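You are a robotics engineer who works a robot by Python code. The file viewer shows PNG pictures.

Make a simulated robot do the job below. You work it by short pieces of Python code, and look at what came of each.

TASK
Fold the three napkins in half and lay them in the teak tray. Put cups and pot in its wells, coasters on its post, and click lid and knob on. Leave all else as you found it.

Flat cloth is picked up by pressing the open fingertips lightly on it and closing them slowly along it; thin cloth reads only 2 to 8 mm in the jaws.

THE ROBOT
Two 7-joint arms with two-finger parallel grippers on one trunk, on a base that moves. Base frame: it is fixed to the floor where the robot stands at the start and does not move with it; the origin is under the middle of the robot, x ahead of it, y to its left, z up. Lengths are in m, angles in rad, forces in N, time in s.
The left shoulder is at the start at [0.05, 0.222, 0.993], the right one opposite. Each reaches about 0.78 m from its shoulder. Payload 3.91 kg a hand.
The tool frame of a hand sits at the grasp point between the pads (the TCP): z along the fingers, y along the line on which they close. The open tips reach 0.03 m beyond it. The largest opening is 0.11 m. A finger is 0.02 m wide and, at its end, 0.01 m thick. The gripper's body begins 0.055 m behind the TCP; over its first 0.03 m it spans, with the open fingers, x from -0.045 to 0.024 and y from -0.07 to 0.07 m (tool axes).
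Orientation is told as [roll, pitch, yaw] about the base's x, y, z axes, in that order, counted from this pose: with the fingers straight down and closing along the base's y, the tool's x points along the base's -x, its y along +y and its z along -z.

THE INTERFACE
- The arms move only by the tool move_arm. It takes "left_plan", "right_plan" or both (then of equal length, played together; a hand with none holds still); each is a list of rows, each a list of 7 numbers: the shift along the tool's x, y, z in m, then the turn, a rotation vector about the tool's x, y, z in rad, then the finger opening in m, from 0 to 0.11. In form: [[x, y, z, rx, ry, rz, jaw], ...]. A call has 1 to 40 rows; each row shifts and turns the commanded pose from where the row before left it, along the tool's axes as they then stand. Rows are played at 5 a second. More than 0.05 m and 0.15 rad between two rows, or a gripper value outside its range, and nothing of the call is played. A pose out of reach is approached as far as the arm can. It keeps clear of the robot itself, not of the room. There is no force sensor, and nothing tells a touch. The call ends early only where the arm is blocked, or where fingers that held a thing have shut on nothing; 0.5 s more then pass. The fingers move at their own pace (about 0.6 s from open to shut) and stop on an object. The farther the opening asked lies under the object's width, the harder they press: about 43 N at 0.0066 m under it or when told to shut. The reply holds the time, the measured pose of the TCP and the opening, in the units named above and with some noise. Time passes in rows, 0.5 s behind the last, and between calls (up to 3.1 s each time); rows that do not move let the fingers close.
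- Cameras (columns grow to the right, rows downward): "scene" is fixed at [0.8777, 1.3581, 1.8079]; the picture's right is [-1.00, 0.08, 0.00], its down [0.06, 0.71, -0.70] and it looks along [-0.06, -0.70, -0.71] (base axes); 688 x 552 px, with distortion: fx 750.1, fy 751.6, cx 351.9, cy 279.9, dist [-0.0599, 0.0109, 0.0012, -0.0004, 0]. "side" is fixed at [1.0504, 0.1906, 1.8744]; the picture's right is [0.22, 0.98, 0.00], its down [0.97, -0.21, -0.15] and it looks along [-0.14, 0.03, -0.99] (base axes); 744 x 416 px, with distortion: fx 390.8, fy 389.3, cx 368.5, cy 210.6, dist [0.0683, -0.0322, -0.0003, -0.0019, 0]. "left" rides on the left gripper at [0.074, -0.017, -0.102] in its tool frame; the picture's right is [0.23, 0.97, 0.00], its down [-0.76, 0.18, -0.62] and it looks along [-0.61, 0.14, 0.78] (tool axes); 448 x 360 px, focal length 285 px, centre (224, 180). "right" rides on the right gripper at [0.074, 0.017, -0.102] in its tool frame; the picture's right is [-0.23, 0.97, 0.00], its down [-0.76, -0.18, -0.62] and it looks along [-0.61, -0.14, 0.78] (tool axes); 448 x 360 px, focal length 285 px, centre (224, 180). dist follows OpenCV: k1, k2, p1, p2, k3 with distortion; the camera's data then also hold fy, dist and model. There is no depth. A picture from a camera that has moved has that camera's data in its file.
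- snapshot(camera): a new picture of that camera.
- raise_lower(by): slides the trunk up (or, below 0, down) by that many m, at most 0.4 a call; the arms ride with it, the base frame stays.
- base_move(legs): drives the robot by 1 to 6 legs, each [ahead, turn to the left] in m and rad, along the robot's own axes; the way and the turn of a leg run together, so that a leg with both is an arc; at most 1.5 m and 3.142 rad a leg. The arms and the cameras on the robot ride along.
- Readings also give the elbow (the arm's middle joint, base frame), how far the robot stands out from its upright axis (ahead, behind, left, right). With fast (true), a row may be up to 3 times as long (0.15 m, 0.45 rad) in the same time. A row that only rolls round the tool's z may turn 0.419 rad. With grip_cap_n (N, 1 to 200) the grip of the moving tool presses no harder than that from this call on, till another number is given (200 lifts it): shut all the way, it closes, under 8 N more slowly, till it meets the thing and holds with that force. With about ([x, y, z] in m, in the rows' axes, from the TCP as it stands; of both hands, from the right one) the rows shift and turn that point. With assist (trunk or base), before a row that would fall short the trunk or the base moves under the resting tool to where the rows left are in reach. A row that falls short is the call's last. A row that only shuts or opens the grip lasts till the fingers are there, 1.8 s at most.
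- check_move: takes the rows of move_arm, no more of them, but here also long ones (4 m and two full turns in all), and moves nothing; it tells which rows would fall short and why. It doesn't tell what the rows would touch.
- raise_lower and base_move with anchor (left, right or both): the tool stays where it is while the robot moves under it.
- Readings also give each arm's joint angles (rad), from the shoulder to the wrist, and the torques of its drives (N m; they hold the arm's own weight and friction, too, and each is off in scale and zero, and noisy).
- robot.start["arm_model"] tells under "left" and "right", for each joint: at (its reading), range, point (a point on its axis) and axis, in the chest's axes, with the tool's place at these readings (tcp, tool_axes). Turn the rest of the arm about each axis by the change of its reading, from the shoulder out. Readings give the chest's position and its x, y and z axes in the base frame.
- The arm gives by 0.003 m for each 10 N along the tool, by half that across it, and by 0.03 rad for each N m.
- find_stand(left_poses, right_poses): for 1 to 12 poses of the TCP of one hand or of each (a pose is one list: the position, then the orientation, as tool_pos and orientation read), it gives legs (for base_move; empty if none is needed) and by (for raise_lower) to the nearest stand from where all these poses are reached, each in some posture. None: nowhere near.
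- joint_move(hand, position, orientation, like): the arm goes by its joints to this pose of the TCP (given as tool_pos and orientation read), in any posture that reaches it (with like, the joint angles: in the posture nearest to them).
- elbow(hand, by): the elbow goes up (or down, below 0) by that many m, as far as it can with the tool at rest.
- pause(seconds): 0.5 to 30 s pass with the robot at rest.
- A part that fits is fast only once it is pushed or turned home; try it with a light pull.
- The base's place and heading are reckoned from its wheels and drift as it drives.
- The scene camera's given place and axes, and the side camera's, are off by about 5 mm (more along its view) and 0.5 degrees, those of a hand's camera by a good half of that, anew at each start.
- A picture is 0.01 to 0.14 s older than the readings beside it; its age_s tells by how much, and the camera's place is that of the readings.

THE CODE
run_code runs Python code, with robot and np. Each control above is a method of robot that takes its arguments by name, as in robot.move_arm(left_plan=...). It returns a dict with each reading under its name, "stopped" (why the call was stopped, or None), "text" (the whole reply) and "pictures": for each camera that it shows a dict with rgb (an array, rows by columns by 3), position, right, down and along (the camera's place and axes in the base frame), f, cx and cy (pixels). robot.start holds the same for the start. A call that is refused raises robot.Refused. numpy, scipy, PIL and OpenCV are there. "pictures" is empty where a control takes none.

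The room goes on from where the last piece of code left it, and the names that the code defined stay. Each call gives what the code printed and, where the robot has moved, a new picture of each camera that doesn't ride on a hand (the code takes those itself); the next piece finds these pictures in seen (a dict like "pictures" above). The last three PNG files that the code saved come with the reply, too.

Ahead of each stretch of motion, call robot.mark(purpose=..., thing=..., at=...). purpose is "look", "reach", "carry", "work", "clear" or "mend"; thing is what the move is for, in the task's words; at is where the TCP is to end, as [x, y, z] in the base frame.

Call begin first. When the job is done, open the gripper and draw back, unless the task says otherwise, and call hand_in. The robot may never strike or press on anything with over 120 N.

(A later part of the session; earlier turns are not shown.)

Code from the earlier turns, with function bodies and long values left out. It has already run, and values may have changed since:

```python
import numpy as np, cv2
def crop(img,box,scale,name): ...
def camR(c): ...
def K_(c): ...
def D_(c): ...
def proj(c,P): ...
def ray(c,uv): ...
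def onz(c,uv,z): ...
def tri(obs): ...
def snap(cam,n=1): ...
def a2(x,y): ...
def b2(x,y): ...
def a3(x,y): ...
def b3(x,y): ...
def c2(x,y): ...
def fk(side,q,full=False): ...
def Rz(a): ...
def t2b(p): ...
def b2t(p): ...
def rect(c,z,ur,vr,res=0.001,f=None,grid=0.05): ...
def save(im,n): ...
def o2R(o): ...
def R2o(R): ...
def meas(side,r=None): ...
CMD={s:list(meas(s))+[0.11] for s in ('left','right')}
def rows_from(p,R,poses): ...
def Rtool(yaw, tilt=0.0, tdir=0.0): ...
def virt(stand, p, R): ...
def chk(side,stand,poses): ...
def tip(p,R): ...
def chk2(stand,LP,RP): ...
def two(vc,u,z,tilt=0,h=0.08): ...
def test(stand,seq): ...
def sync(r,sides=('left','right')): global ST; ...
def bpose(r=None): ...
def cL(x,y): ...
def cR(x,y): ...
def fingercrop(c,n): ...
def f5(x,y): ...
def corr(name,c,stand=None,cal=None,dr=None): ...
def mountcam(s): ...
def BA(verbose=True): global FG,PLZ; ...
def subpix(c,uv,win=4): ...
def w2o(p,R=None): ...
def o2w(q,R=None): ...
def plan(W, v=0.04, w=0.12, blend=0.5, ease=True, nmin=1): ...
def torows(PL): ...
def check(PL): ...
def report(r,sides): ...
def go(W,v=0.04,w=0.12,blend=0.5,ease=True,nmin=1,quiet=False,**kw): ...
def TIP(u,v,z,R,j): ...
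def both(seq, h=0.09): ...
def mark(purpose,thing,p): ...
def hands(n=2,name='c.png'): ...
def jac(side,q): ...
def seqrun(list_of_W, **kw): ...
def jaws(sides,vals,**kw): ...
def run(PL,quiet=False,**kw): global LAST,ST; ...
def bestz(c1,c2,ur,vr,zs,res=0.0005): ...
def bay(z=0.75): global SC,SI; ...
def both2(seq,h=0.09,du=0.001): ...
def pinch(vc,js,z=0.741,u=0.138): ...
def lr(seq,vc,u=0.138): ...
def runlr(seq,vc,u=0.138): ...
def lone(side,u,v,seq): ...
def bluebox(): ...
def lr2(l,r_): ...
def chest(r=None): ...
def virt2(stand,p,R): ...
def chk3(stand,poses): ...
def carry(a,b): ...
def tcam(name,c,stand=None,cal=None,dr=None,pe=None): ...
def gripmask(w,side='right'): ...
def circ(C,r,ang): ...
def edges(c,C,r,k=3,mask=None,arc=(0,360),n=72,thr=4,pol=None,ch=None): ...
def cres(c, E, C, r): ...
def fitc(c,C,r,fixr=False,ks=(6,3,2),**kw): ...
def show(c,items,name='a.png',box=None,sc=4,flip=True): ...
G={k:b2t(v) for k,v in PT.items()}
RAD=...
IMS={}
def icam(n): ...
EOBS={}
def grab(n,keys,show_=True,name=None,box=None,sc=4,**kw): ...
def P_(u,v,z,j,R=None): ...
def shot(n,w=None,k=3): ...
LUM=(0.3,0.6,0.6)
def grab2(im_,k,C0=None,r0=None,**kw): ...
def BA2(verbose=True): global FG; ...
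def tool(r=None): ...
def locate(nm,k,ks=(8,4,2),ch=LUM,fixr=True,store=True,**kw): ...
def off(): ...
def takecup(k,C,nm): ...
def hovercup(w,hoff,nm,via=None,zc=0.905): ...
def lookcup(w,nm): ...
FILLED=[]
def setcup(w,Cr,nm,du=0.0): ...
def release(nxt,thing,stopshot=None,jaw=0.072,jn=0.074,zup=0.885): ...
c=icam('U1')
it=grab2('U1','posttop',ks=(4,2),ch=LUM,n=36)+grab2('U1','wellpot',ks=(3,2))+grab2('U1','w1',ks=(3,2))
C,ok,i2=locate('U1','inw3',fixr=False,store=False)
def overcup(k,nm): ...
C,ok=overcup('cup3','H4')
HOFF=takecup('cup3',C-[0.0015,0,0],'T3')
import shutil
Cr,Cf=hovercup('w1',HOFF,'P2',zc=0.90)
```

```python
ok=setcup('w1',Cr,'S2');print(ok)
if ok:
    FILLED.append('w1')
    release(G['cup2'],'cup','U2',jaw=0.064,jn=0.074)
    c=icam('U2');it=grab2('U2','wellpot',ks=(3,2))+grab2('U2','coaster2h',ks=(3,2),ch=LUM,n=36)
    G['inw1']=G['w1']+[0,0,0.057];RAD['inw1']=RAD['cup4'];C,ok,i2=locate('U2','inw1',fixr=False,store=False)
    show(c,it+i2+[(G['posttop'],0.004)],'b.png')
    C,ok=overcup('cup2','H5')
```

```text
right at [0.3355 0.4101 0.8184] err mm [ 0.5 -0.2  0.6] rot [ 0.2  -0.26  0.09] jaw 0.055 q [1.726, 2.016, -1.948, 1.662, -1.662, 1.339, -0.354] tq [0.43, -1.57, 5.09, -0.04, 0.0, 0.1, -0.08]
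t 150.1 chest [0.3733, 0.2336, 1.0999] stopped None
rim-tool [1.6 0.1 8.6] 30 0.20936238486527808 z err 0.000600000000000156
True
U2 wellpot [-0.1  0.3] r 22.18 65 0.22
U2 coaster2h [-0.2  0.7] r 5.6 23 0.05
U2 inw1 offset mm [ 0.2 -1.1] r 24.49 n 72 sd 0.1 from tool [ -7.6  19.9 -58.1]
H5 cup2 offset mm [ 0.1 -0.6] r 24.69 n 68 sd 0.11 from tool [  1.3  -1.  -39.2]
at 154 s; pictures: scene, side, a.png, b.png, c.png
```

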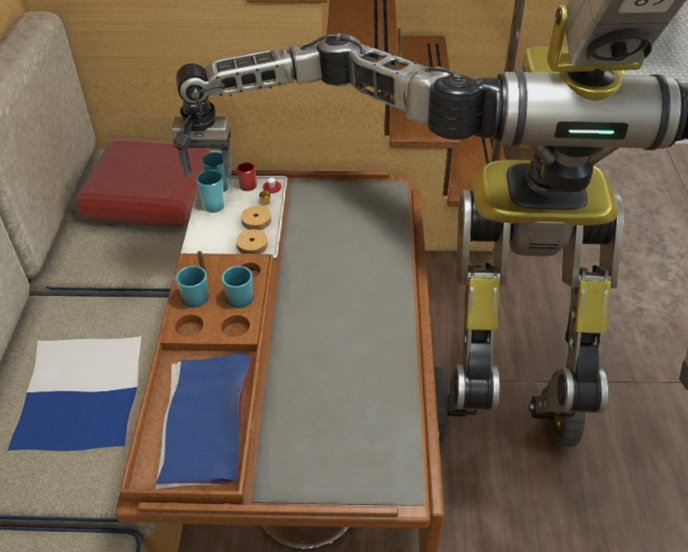

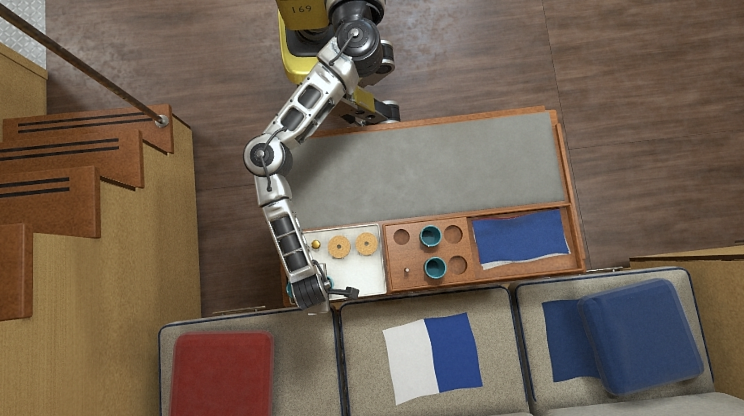

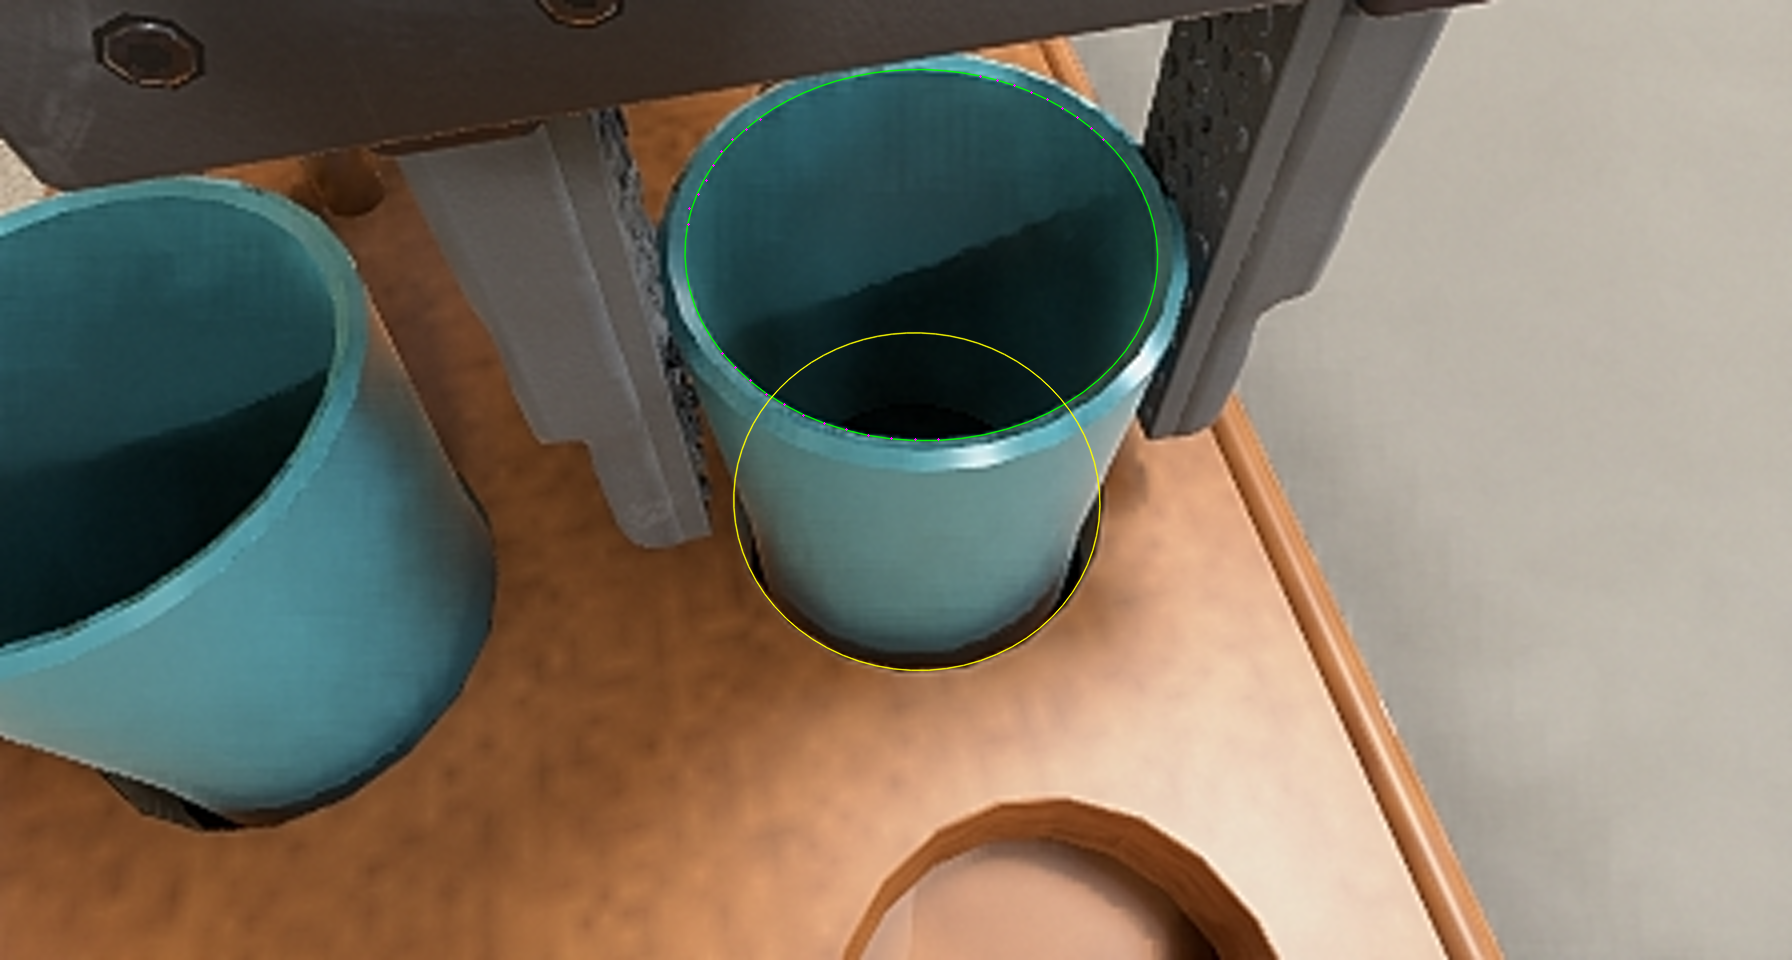

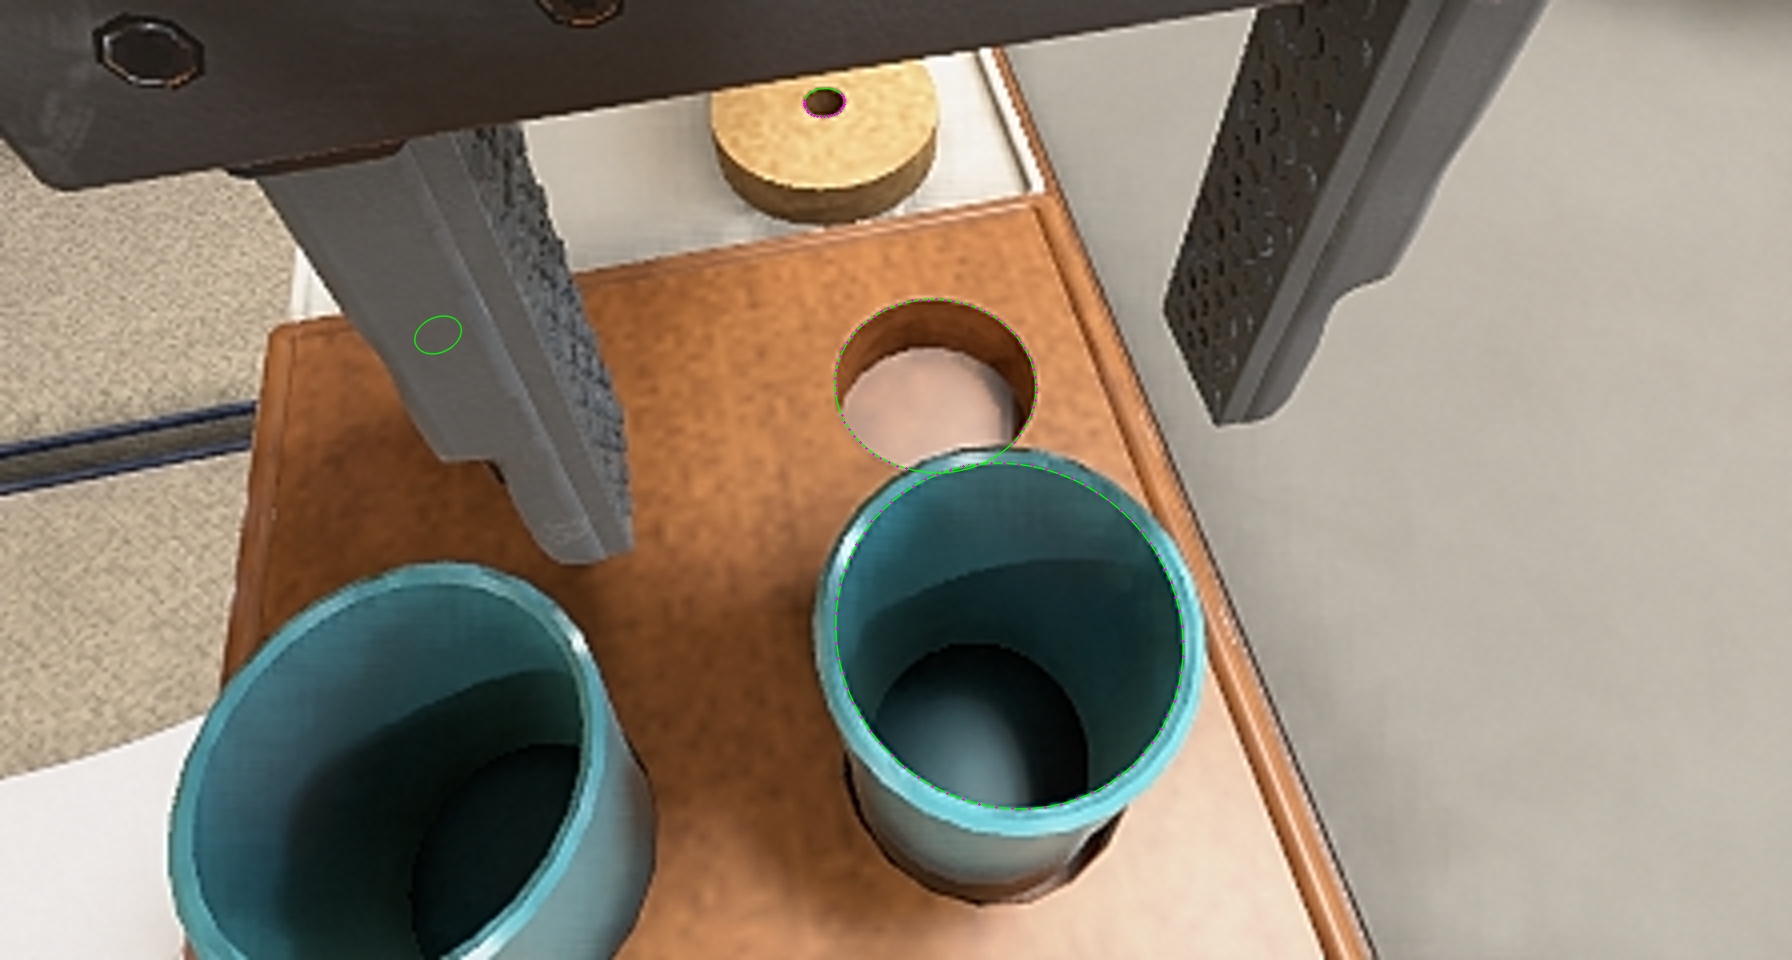

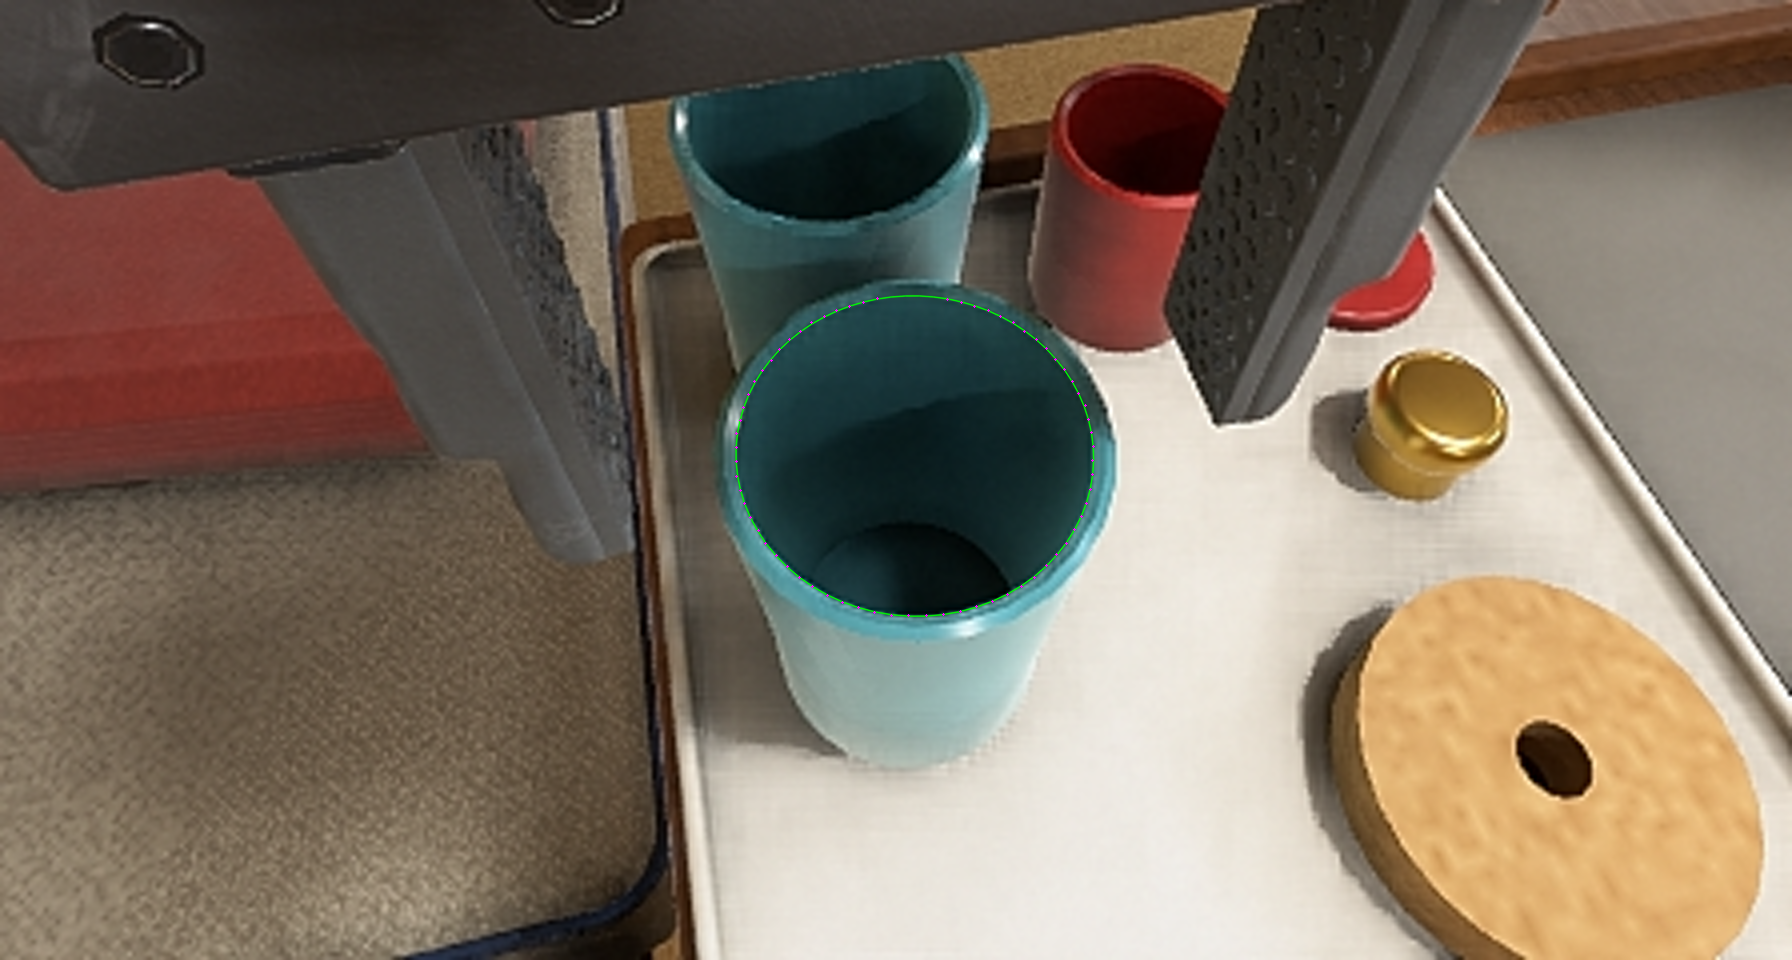

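```python
grab2('H5','coaster1h',ks=(3,2),ch=LUM,n=36)
def hovercup(w,hoff,nm,zc=0.915):
    p=o2w(CMD['right'][0]);o=off();T=G[w]-hoff-o*[1,1,0]
    mark('carry','cup',[T[0],T[1],0.819])
    wp=[P_(p[0],p[1]+0.006,0.87,0.044),P_(0.5*(p[0]+T[0]),0.27,zc,0.044),P_(T[0],T[1]-0.003,zc,0.044),P_(T[0],T[1],0.852,0.044)]
    go({'right':wp},v=0.035,blend=0.4)
    return lookcup(w,nm)
HOFF=takecup('cup2',C-[0.0015,0,0],'T2')
Cr,Cf=hovercup('w4',HOFF,'P3')
```

```text
H5 coaster1h [ 0.1 -0.7] r 5.93 36 0.06
T2a cup2 offset mm [ 0.5 -0.5] r 24.69 n 54 sd 0.15 from tool [ 1.5 -0.2  8.3]
right at [0.4326 0.1094 0.8151] err mm [0.7 0.7 0.1] rot [-0.13 -0.1   0.21] jaw 0.0552 q [1.803, 2.423, -1.796, 1.093, -1.696, 1.428, -1.328] tq [-7.43, -1.99, 4.01, 0.2, -0.01, 0.13, -0.04]
t 156.7 chest [0.3733, 0.2336, 1.1009] stopped None
T2b cup2 offset mm [ 0.8 -0.6] r 24.69 n 37 sd 0.21 from tool [ 1.8 -0.3  8.2]
right at [0.4211 0.4803 0.8518] err mm [ 0.6 -0.  -0.2] rot [-0.11  0.02  0.21] jaw 0.055 q [1.506, 1.642, -1.737, 1.072, -1.456, 1.372, -0.611] tq [4.61, 2.09, 4.41, -0.78, -0.1, 0.22, -0.06]
t 160.3 chest [0.3733, 0.2336, 1.0997] stopped None
rim-tool [1.6 0.3 8.6] 30 0.27 foot-rim [  0.8   1.2 -76. ] 22.3 22 0.25
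w4 [-0.1  0.4] 26 0.34
w2 [0.1 0.4] 54 0.35
rim - well [-0.3 -0.2 90.4]
at 160 s; pictures: scene, side, a.png
```

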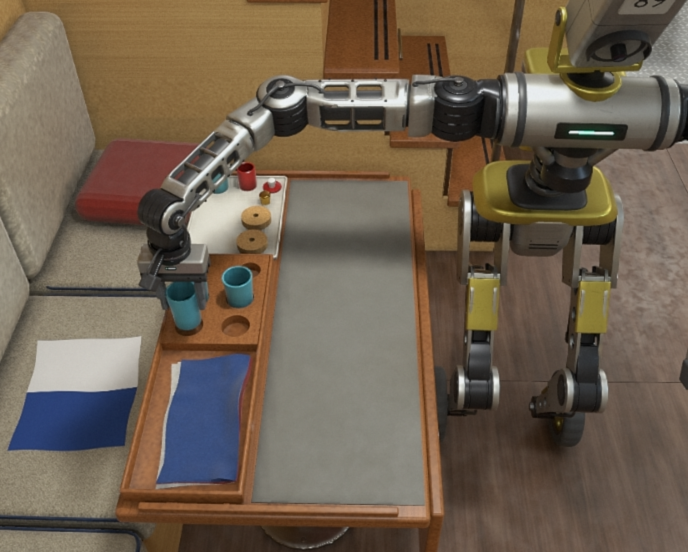

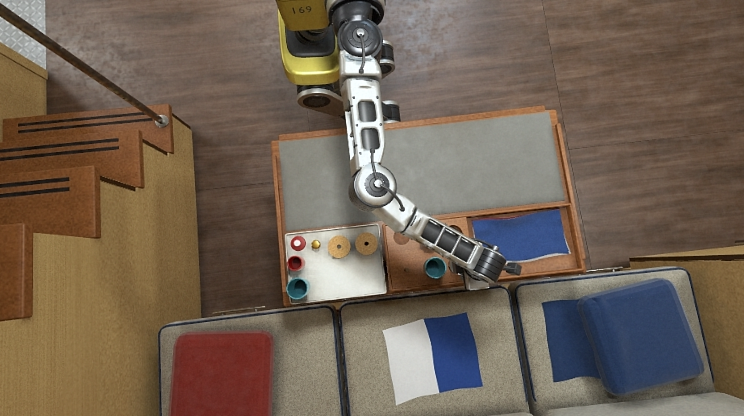

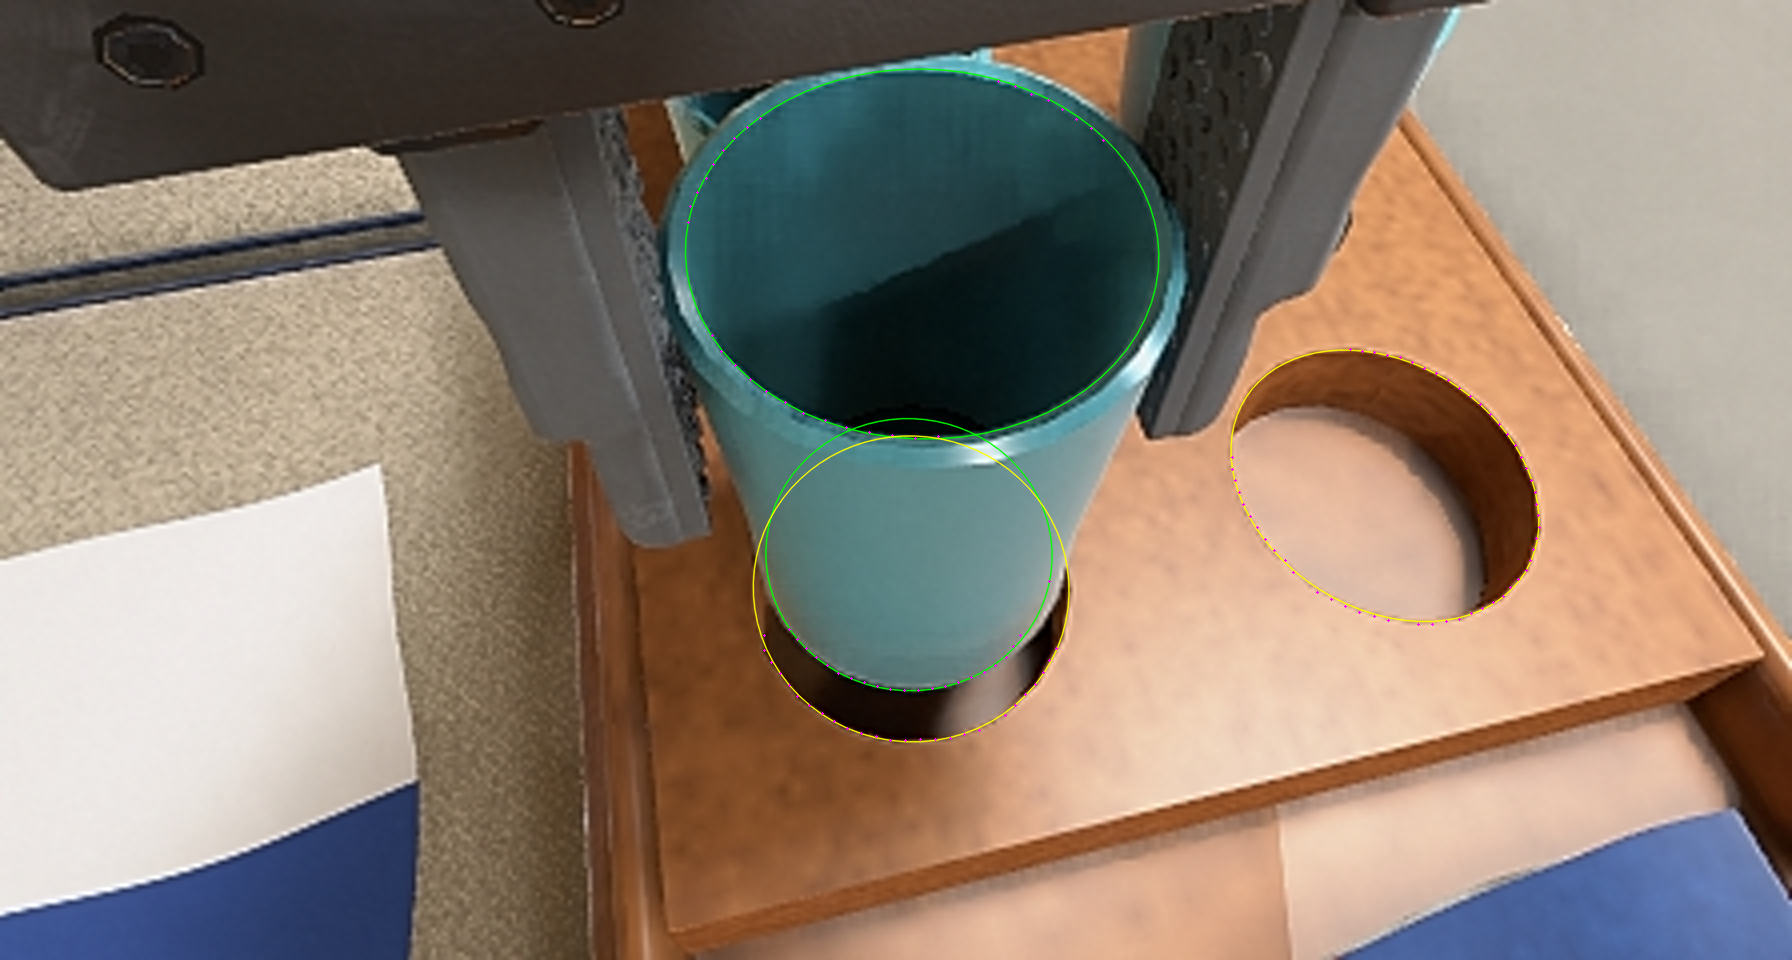

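```python
def release2(thing,wps,jaw,zup=0.872):
    p=o2w(CMD['right'][0]);mark('clear',thing,wps[-1][0])
    seqrun([({'right':[P_(p[0],p[1],p[2],jaw)]},dict(ease=False)),({'right':[P_(p[0],p[1],p[2]+0.004,jaw)]},dict(ease=False)),({'right':[P_(p[0],p[1],zup,jaw)]+wps},dict(v=0.035,blend=0.35,ease=False))],quiet=True)
ok=setcup('w4',Cr,'S3');print(ok)
if ok:
    FILLED.append('w4')
    release2('cup',[P_(0.422,0.44,0.88,0.07),P_(0.421,0.335,0.875,0.07)],0.066)
    shot('U3');c=icam('U3');show(c,[(G['posttop'],0.004),(np.r_[G['posttop'][:2],0.77],0.005)],'b.png',(120,0,330,170),7)
    C=G['cup1'];mark('reach','cup',[C[0],C[1],0.822])
    go({'right':[P_(C[0]-0.0015,C[1]+0.015,0.872,0.066),P_(C[0]-0.0015,C[1],0.862,0.064)]},v=0.04)
    shot('H6');C,ok,it=locate('H6','cup1');show(icam('H6'),it,'c.png')
```

```text
right at [0.4211 0.4806 0.818 ] err mm [0.3 0.1 0.2] rot [-0.11  0.02  0.21] jaw 0.055 q [1.435, 1.606, -1.808, 1.033, -1.37, 1.257, -0.634] tq [4.65, 3.0, 3.89, -1.52, -0.08, 0.1, -0.07]
t 161.5 chest [0.3734, 0.2337, 1.0997] stopped None
rim-tool [1.5 0.1 8.6] 31 0.25614802254076646 z err 0.000200000000000089
True
right at [0.4327 0.044  0.8625] err mm [ 0.3 -0.1  0.5] rot [ 0.1  -0.13 -0.19] jaw 0.064 q [1.555, 2.44, -1.782, 0.955, -1.429, 1.395, -1.518] tq [-8.9, 0.45, 3.63, -1.03, -0.06, 0.07, -0.02]
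t 166.3 chest [0.3733, 0.2336, 1.1] stopped None
H6 cup1 offset mm [-0.2 -1. ] r 24.69 n 67 sd 0.11 from tool [  0.9  -0.9 -39.2]
at 166 s; pictures: scene, side, a.png, b.png, c.png
```

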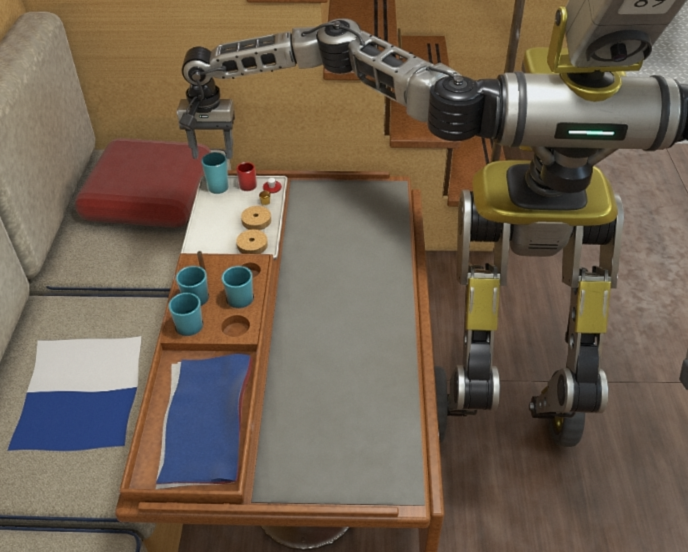

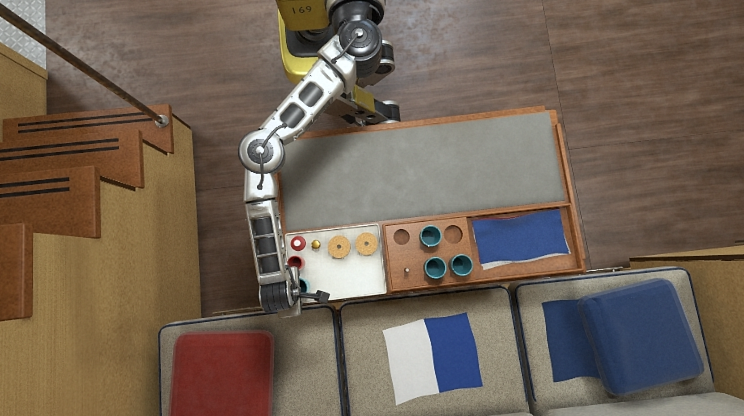

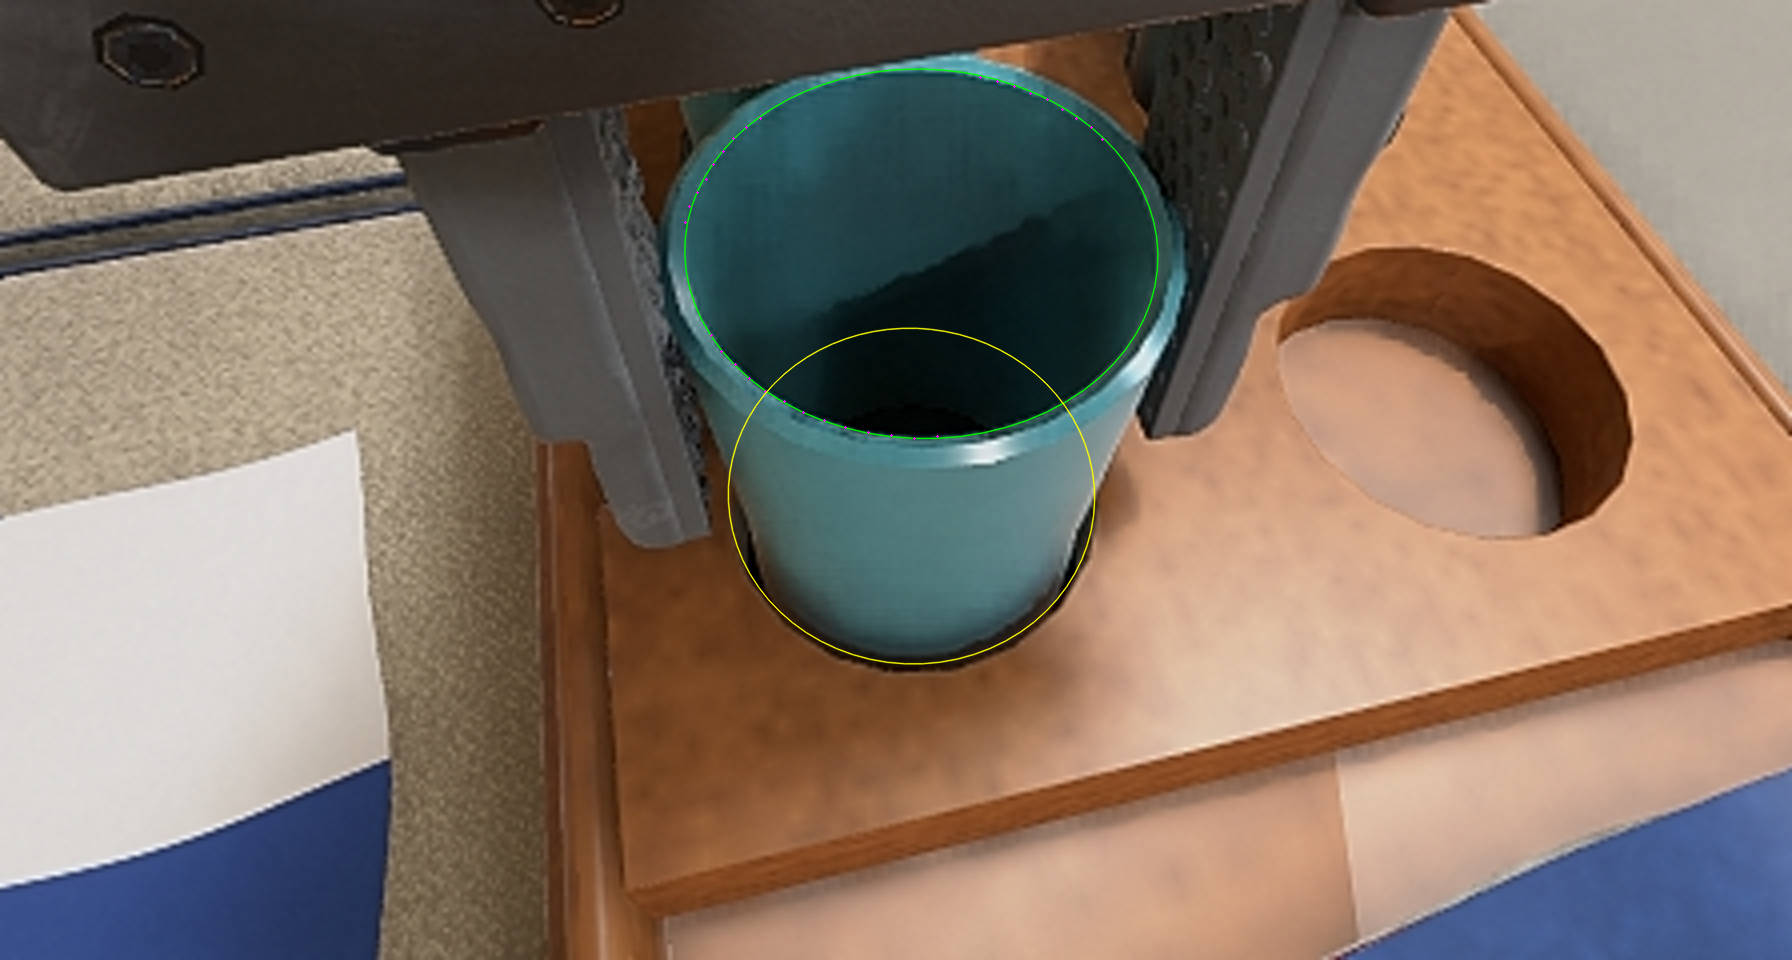

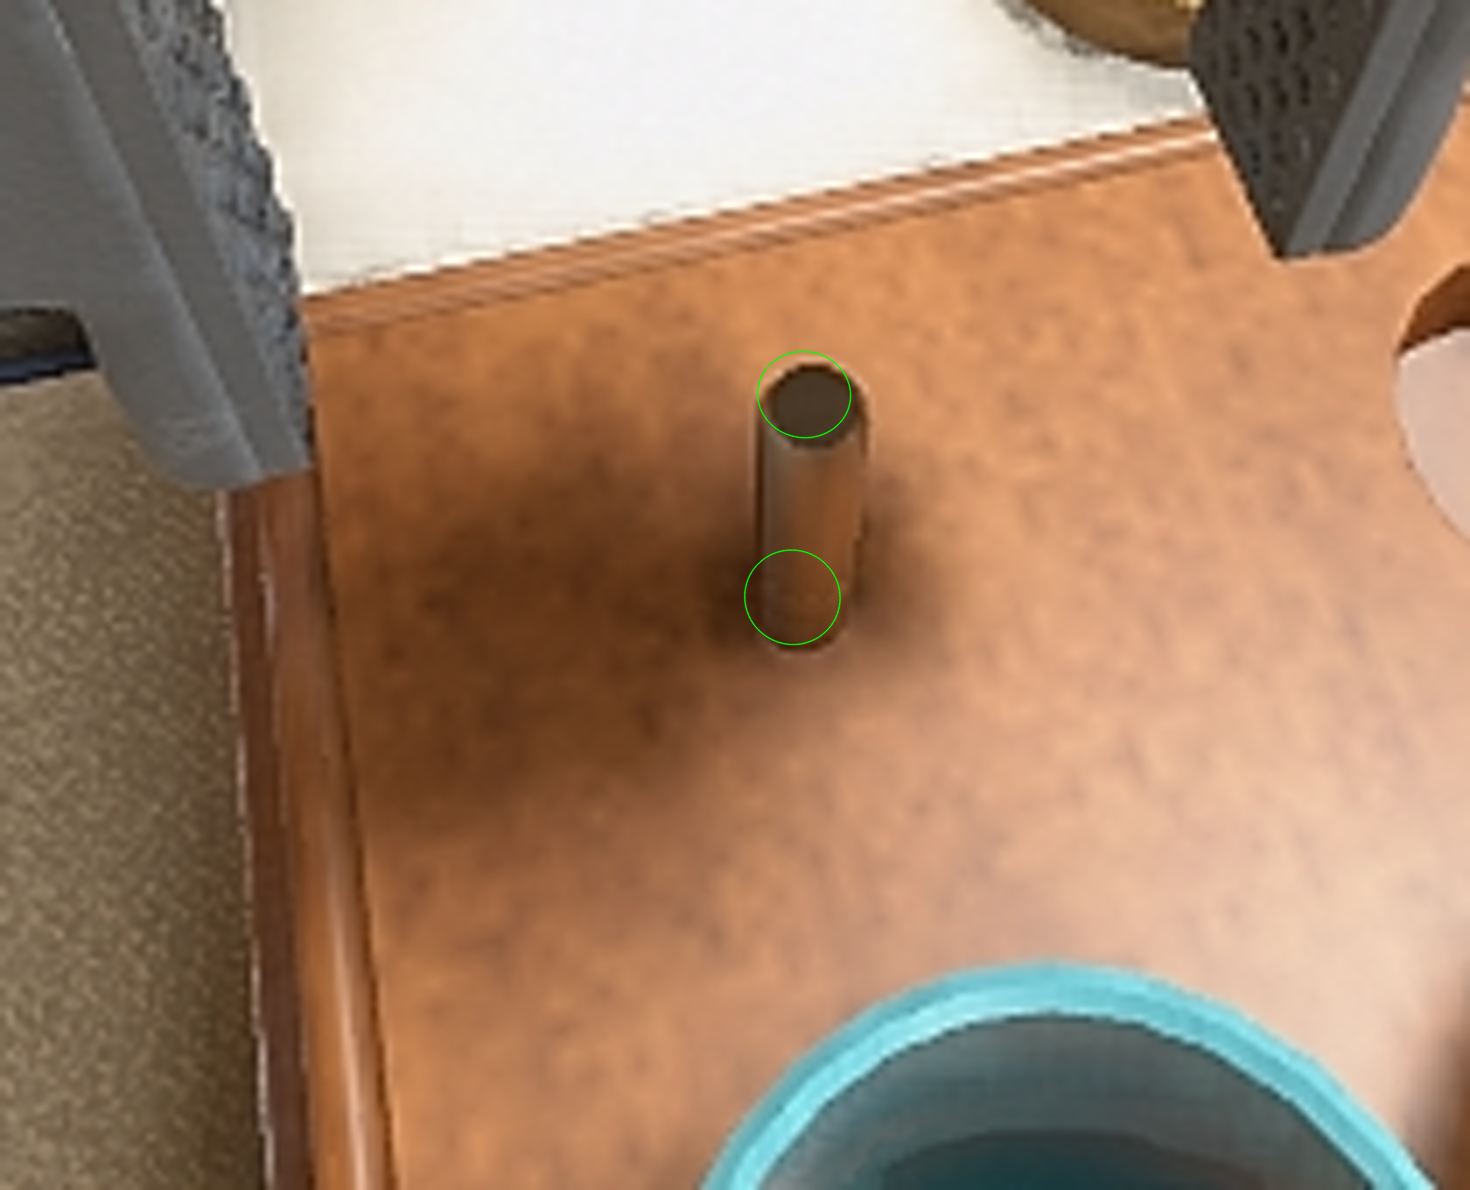

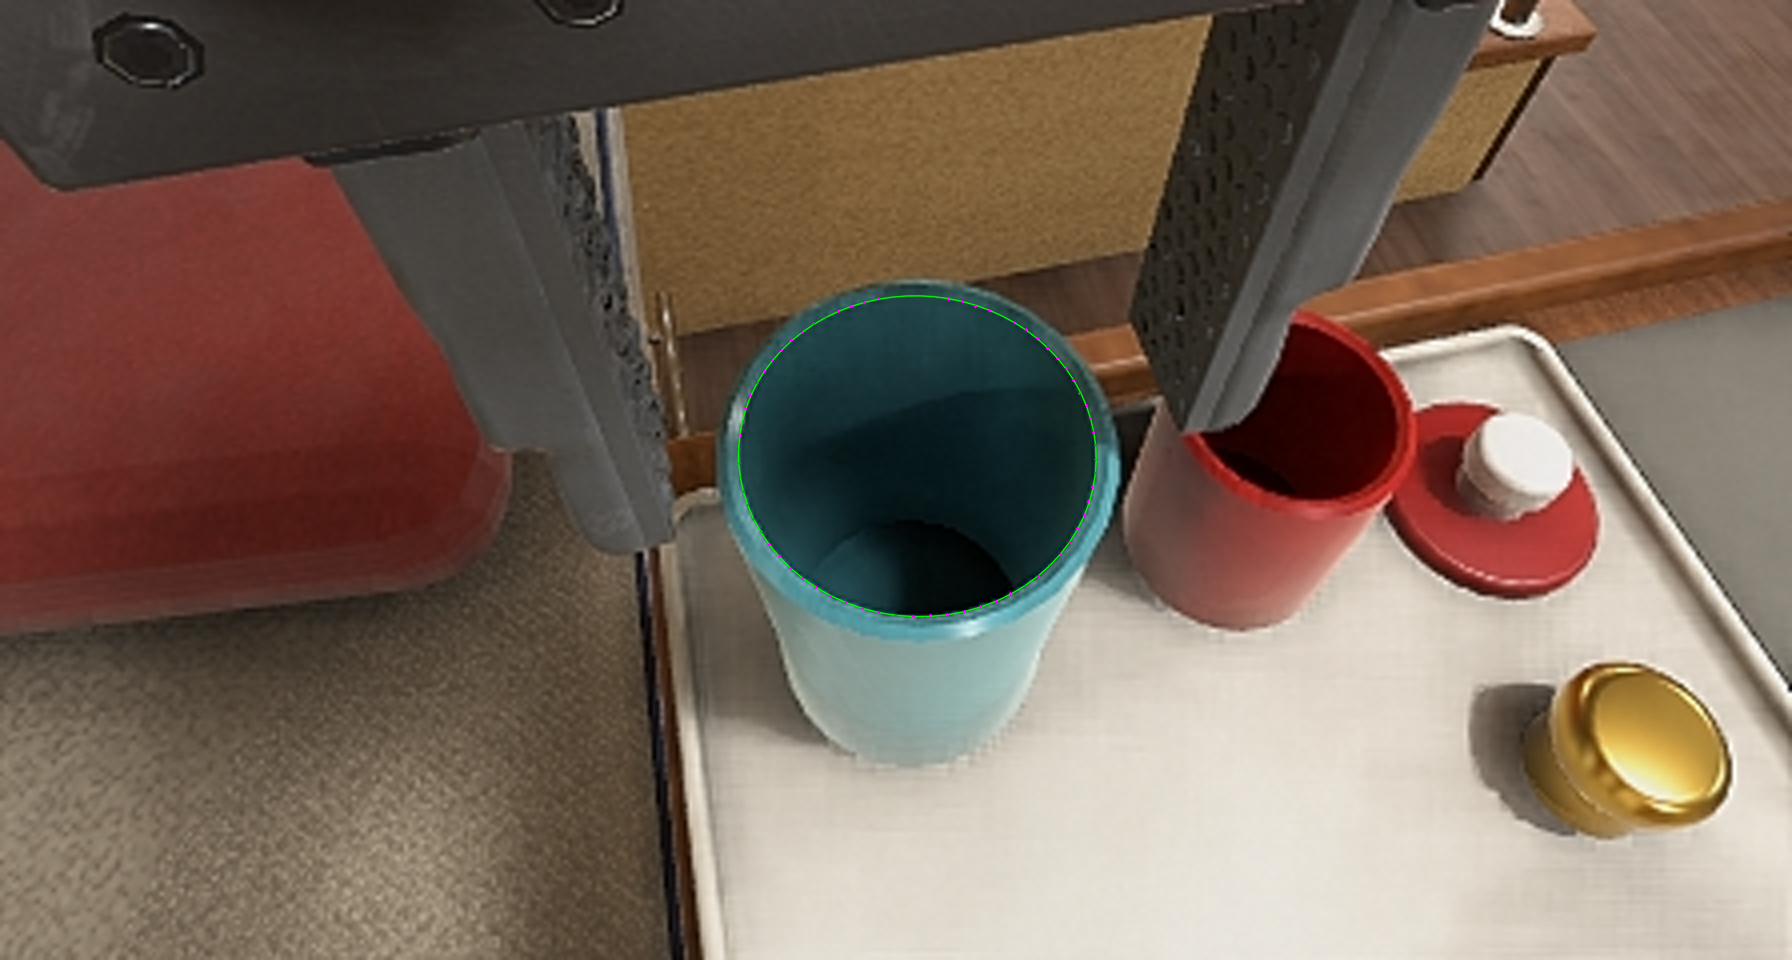

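```python
G['pot']=np.array([0.3675,0.0395,0.800]);RAD['pot']=0.017;RED=(1,0,0)
it1=grab2('H5','pot',ks=(6,3,2),ch=RED);it2=grab2('H6','pot',ks=(6,3,2),ch=RED);grab2('SC0','pot',ks=(2,1),ch=RED);grab2('SI0','pot',ks=(1.5,1),ch=RED)
it3=grab2('U3','posttop',ks=(3,2,1.5),ch=LUM,n=36)
save(np.hstack([show(icam('H5'),it1,None,(100,150,220,240),5),show(icam('H6'),it2,None,(70,90,190,180),5),show(icam('U3'),it3,None,(160,70,280,160),5)]),'a.png')
BA2()
```

```text
H5 pot [0.7 0.5] r 16.91 39 0.1
H6 pot [ 1.  -0.8] r 16.81 36 0.06
SC0 pot [-1.1  2.1] r 15.75 72 0.14
SI0 pot [-0.9 -0.6] r 17.02 72 0.3
U3 posttop [-0.7  1.3] r 3.93 33 0.27
chi2 276.9 2332 3
right [ 2.73 -1.03  0.82] [-0.1   0.12 -0.36] [0.27 0.52 0.76 1.26 1.35 1.26] fg [-0.0006  0.0004 -0.0015] dr [0.0012 0.0096 0.0311]
coaster1h [0.3354 0.1591 0.7611] r 0.0059 sdz [0.0008]
coaster2h [0.3356 0.2371 0.7611] r 0.0059 sdz [0.0008]
cup1 [0.435  0.0439 0.8229] r 0.0249 sdz [0.0008]
cup2 [0.435  0.1099 0.8229] r 0.0249 sdz [0.0008]
cup3 [0.4353 0.1759 0.8229] r 0.0249 sdz [0.0008]
cup4 [0.4354 0.2419 0.8229] r 0.0249 sdz [0.0008]
cup4n [0.4054 0.2423 0.8229] r 0.0249 sdz [0.0008]
posttop [0.4206 0.337  0.8184] r 0.004 sdz [0.0009]
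pot [0.368  0.0383 0.7971] r 0.0172 sdz [0.0009]
w1 [0.3377 0.4122 0.7697] r 0.0264 sdz [0.0007]
w2 [0.338  0.4822 0.7697] r 0.0264 sdz [0.0007]
w3 [0.4238 0.412  0.7697] r 0.0264 sdz [0.0007]
w4 [0.4239 0.482  0.7697] r 0.0264 sdz [0.0007]
wellpot [0.3287 0.3371 0.7697] r 0.0223 sdz [0.0007]
H1 [-0.29 -0.13 -0.16] [-0.06  0.    0.02]
H3 [ 0.11 -0.21 -0.06] [-0.05 -0.03  0.03]
H4 [-0.19  0.06  0.07] [ 0.01 -0.   -0.02]
H5 [-0.02  0.02 -0.08] [ 0.06 -0.01 -0.01]
H6 [0.09 0.25 0.1 ] [0.03 0.04 0.01]
P1 [0.01 0.18 0.38] [ 0.03 -0.01 -0.01]
P2 [ 0.09 -0.2  -0.04] [-0.04 -0.02  0.  ]
P3 [ 0.07 -0.02 -0.01] [ 0.05 -0.01  0.04]
RW6 [ 0.14  0.03 -0.11] [0.02 0.03 0.02]
T2a [-0.26  0.28 -0.08] [ 0.02  0.03 -0.03]
T3a [-0.01  0.16 -0.35] [ 0.03 -0.   -0.  ]
T4a [ 0.12 -0.13  0.23] [-0.02 -0.02  0.01]
U1 [-0.01  0.11  0.22] [-0.    0.02  0.02]
U2 [-0.01  0.1   0.07] [-0.03  0.   -0.03]
U3 [ 0.15 -0.53  0.19] [-0.11 -0.02  0.02]
big ('SI0', 'cup3') 13.4
big ('P3', 'w4') 14.5
big ('P3', 'w2') 12.8
big ('ft', 'right') 16.4
at 166 s; pictures: a.png
```

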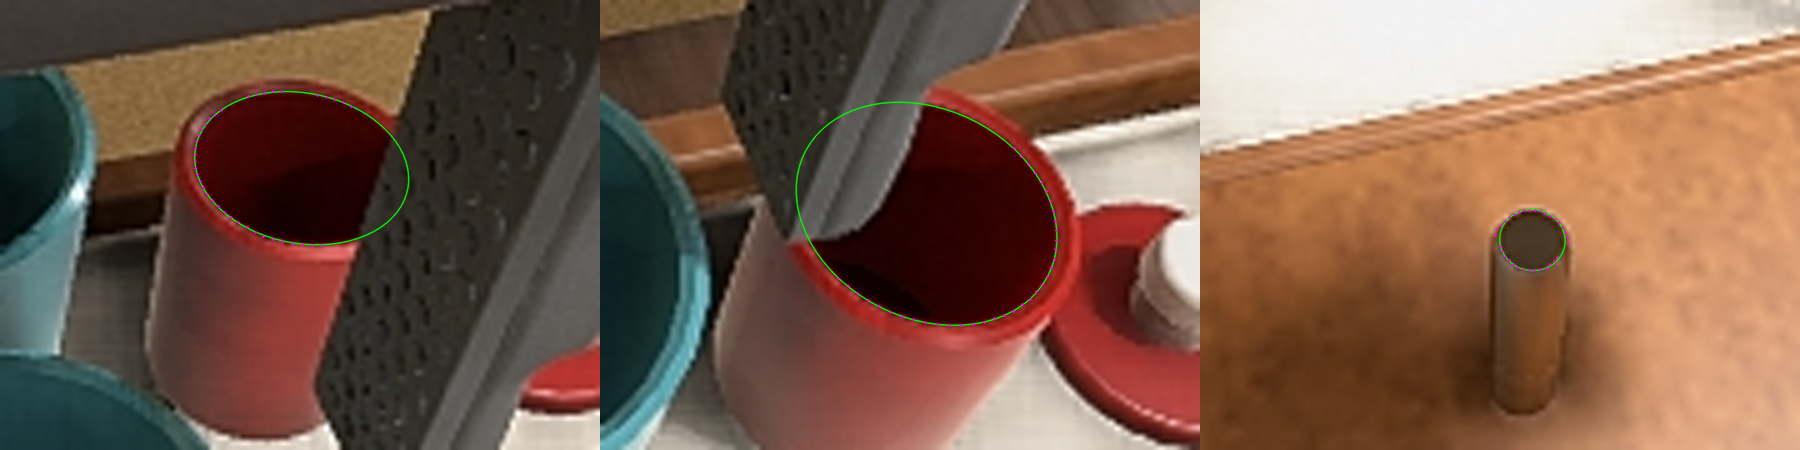

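```python
DZ=0.014
C,ok,it=locate('H6','cup1',store=False);o=off()
go({'right':[P_(C[0]-0.0015-o[0],C[1]-o[1],0.815+DZ,0.064)]},v=0.02,quiet=True)
shot('T1a');C2,ok,it=locate('T1a','cup1')
if not ok or np.linalg.norm((C2-tool()[0])[:2])>0.004: raise RuntimeError('cup not between the fingers')
jaws(('right',),[0.044],grip_cap_n=12)
shot('T1b');C3,ok,it=locate('T1b','cup1',store=False);HOFF=C3-tool()[0];show(icam('T1b'),it,'b.png')
p=o2w(CMD['right'][0]);o=off();T=G['w2']-HOFF-o*[1,1,0];zc=0.915+DZ
mark('carry','cup',[T[0],T[1],0.818+DZ])
go({'right':[P_(p[0],p[1]+0.012,0.875,0.044),P_(0.385,0.25,zc,0.044),P_(T[0],T[1]-0.003,zc,0.044),P_(T[0],T[1],0.852+DZ,0.044)]},v=0.035,blend=0.4)
shot('P4');c=icam('P4');t=tool()[0];m=gripmask(0.055)
Cr,r_,E,sd=fitc(c,t+HOFF,RAD['cup4'],ks=(6,3,2),ch=LUM,mask=m,fixr=True)
Cf,rf,Ef,sf=fitc(c,Cr-[0,0,0.076],0.0232,ks=(4,2,1.5),ch=(1,0,-1),arc=(25,155),fixr=True)
Cw,rw,Ew,sw=fitc(c,G['w2'],RAD['w2'],ks=(3,2),arc=(25,155),fixr=True)
print('rim-tool',(Cr-t)*1000,'foot-rim',(Cf-Cr)*1000,'well',(Cw-G['w2'])*1000,'rim-well',(Cr-G['w2'])*1000)
show(c,[(Cr,r_),E,(Cf,rf),Ef,(Cw,rw,(255,255,0)),Ew],'a.png');
```

```text
H6 cup1 offset mm [-0. -0.] r 24.86 n 68 sd 0.11 from tool [  0.8  -1.  -39.6]
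T1a cup1 offset mm [-0.3  0.3] r 24.86 n 59 sd 0.15 from tool [ 1.5 -0.6 -6.3]
right at [0.4334 0.0449 0.829 ] err mm [0.2 0.9 0. ] rot [ 0.08 -0.24 -0.13] jaw 0.055 q [1.627, 2.428, -1.864, 0.927, -1.447, 1.337, -1.527] tq [-8.58, -0.17, 3.41, -1.29, 0.0, 0.15, -0.09]
t 168.4 chest [0.3733, 0.2336, 1.1] stopped None
T1b cup1 offset mm [-0.3 -0.4] r 24.86 n 52 sd 0.16 from tool [ 1.4 -1.3 -6.1]
right at [0.3371 0.4825 0.8657] err mm [ 0.7 -0.2 -0.3] rot [ 0.1  -0.13 -0.13] jaw 0.055 q [1.152, 1.803, -1.408, 1.546, -1.47, 1.326, -0.281] tq [3.95, 6.43, 4.87, -0.77, -0.06, 0.15, -0.08]
t 172.4 chest [0.3733, 0.2336, 1.1001] stopped None
rim-tool [ 1.5297263  -1.42360234 -6.09156491] foot-rim [  0.31892255   1.31009284 -76.        ] well [-0.61991272 -0.24428334  0.        ] rim-well [ 0.63088488 -1.10970837 89.9474676 ]
at 172 s; pictures: scene, side, b.png, a.png
```

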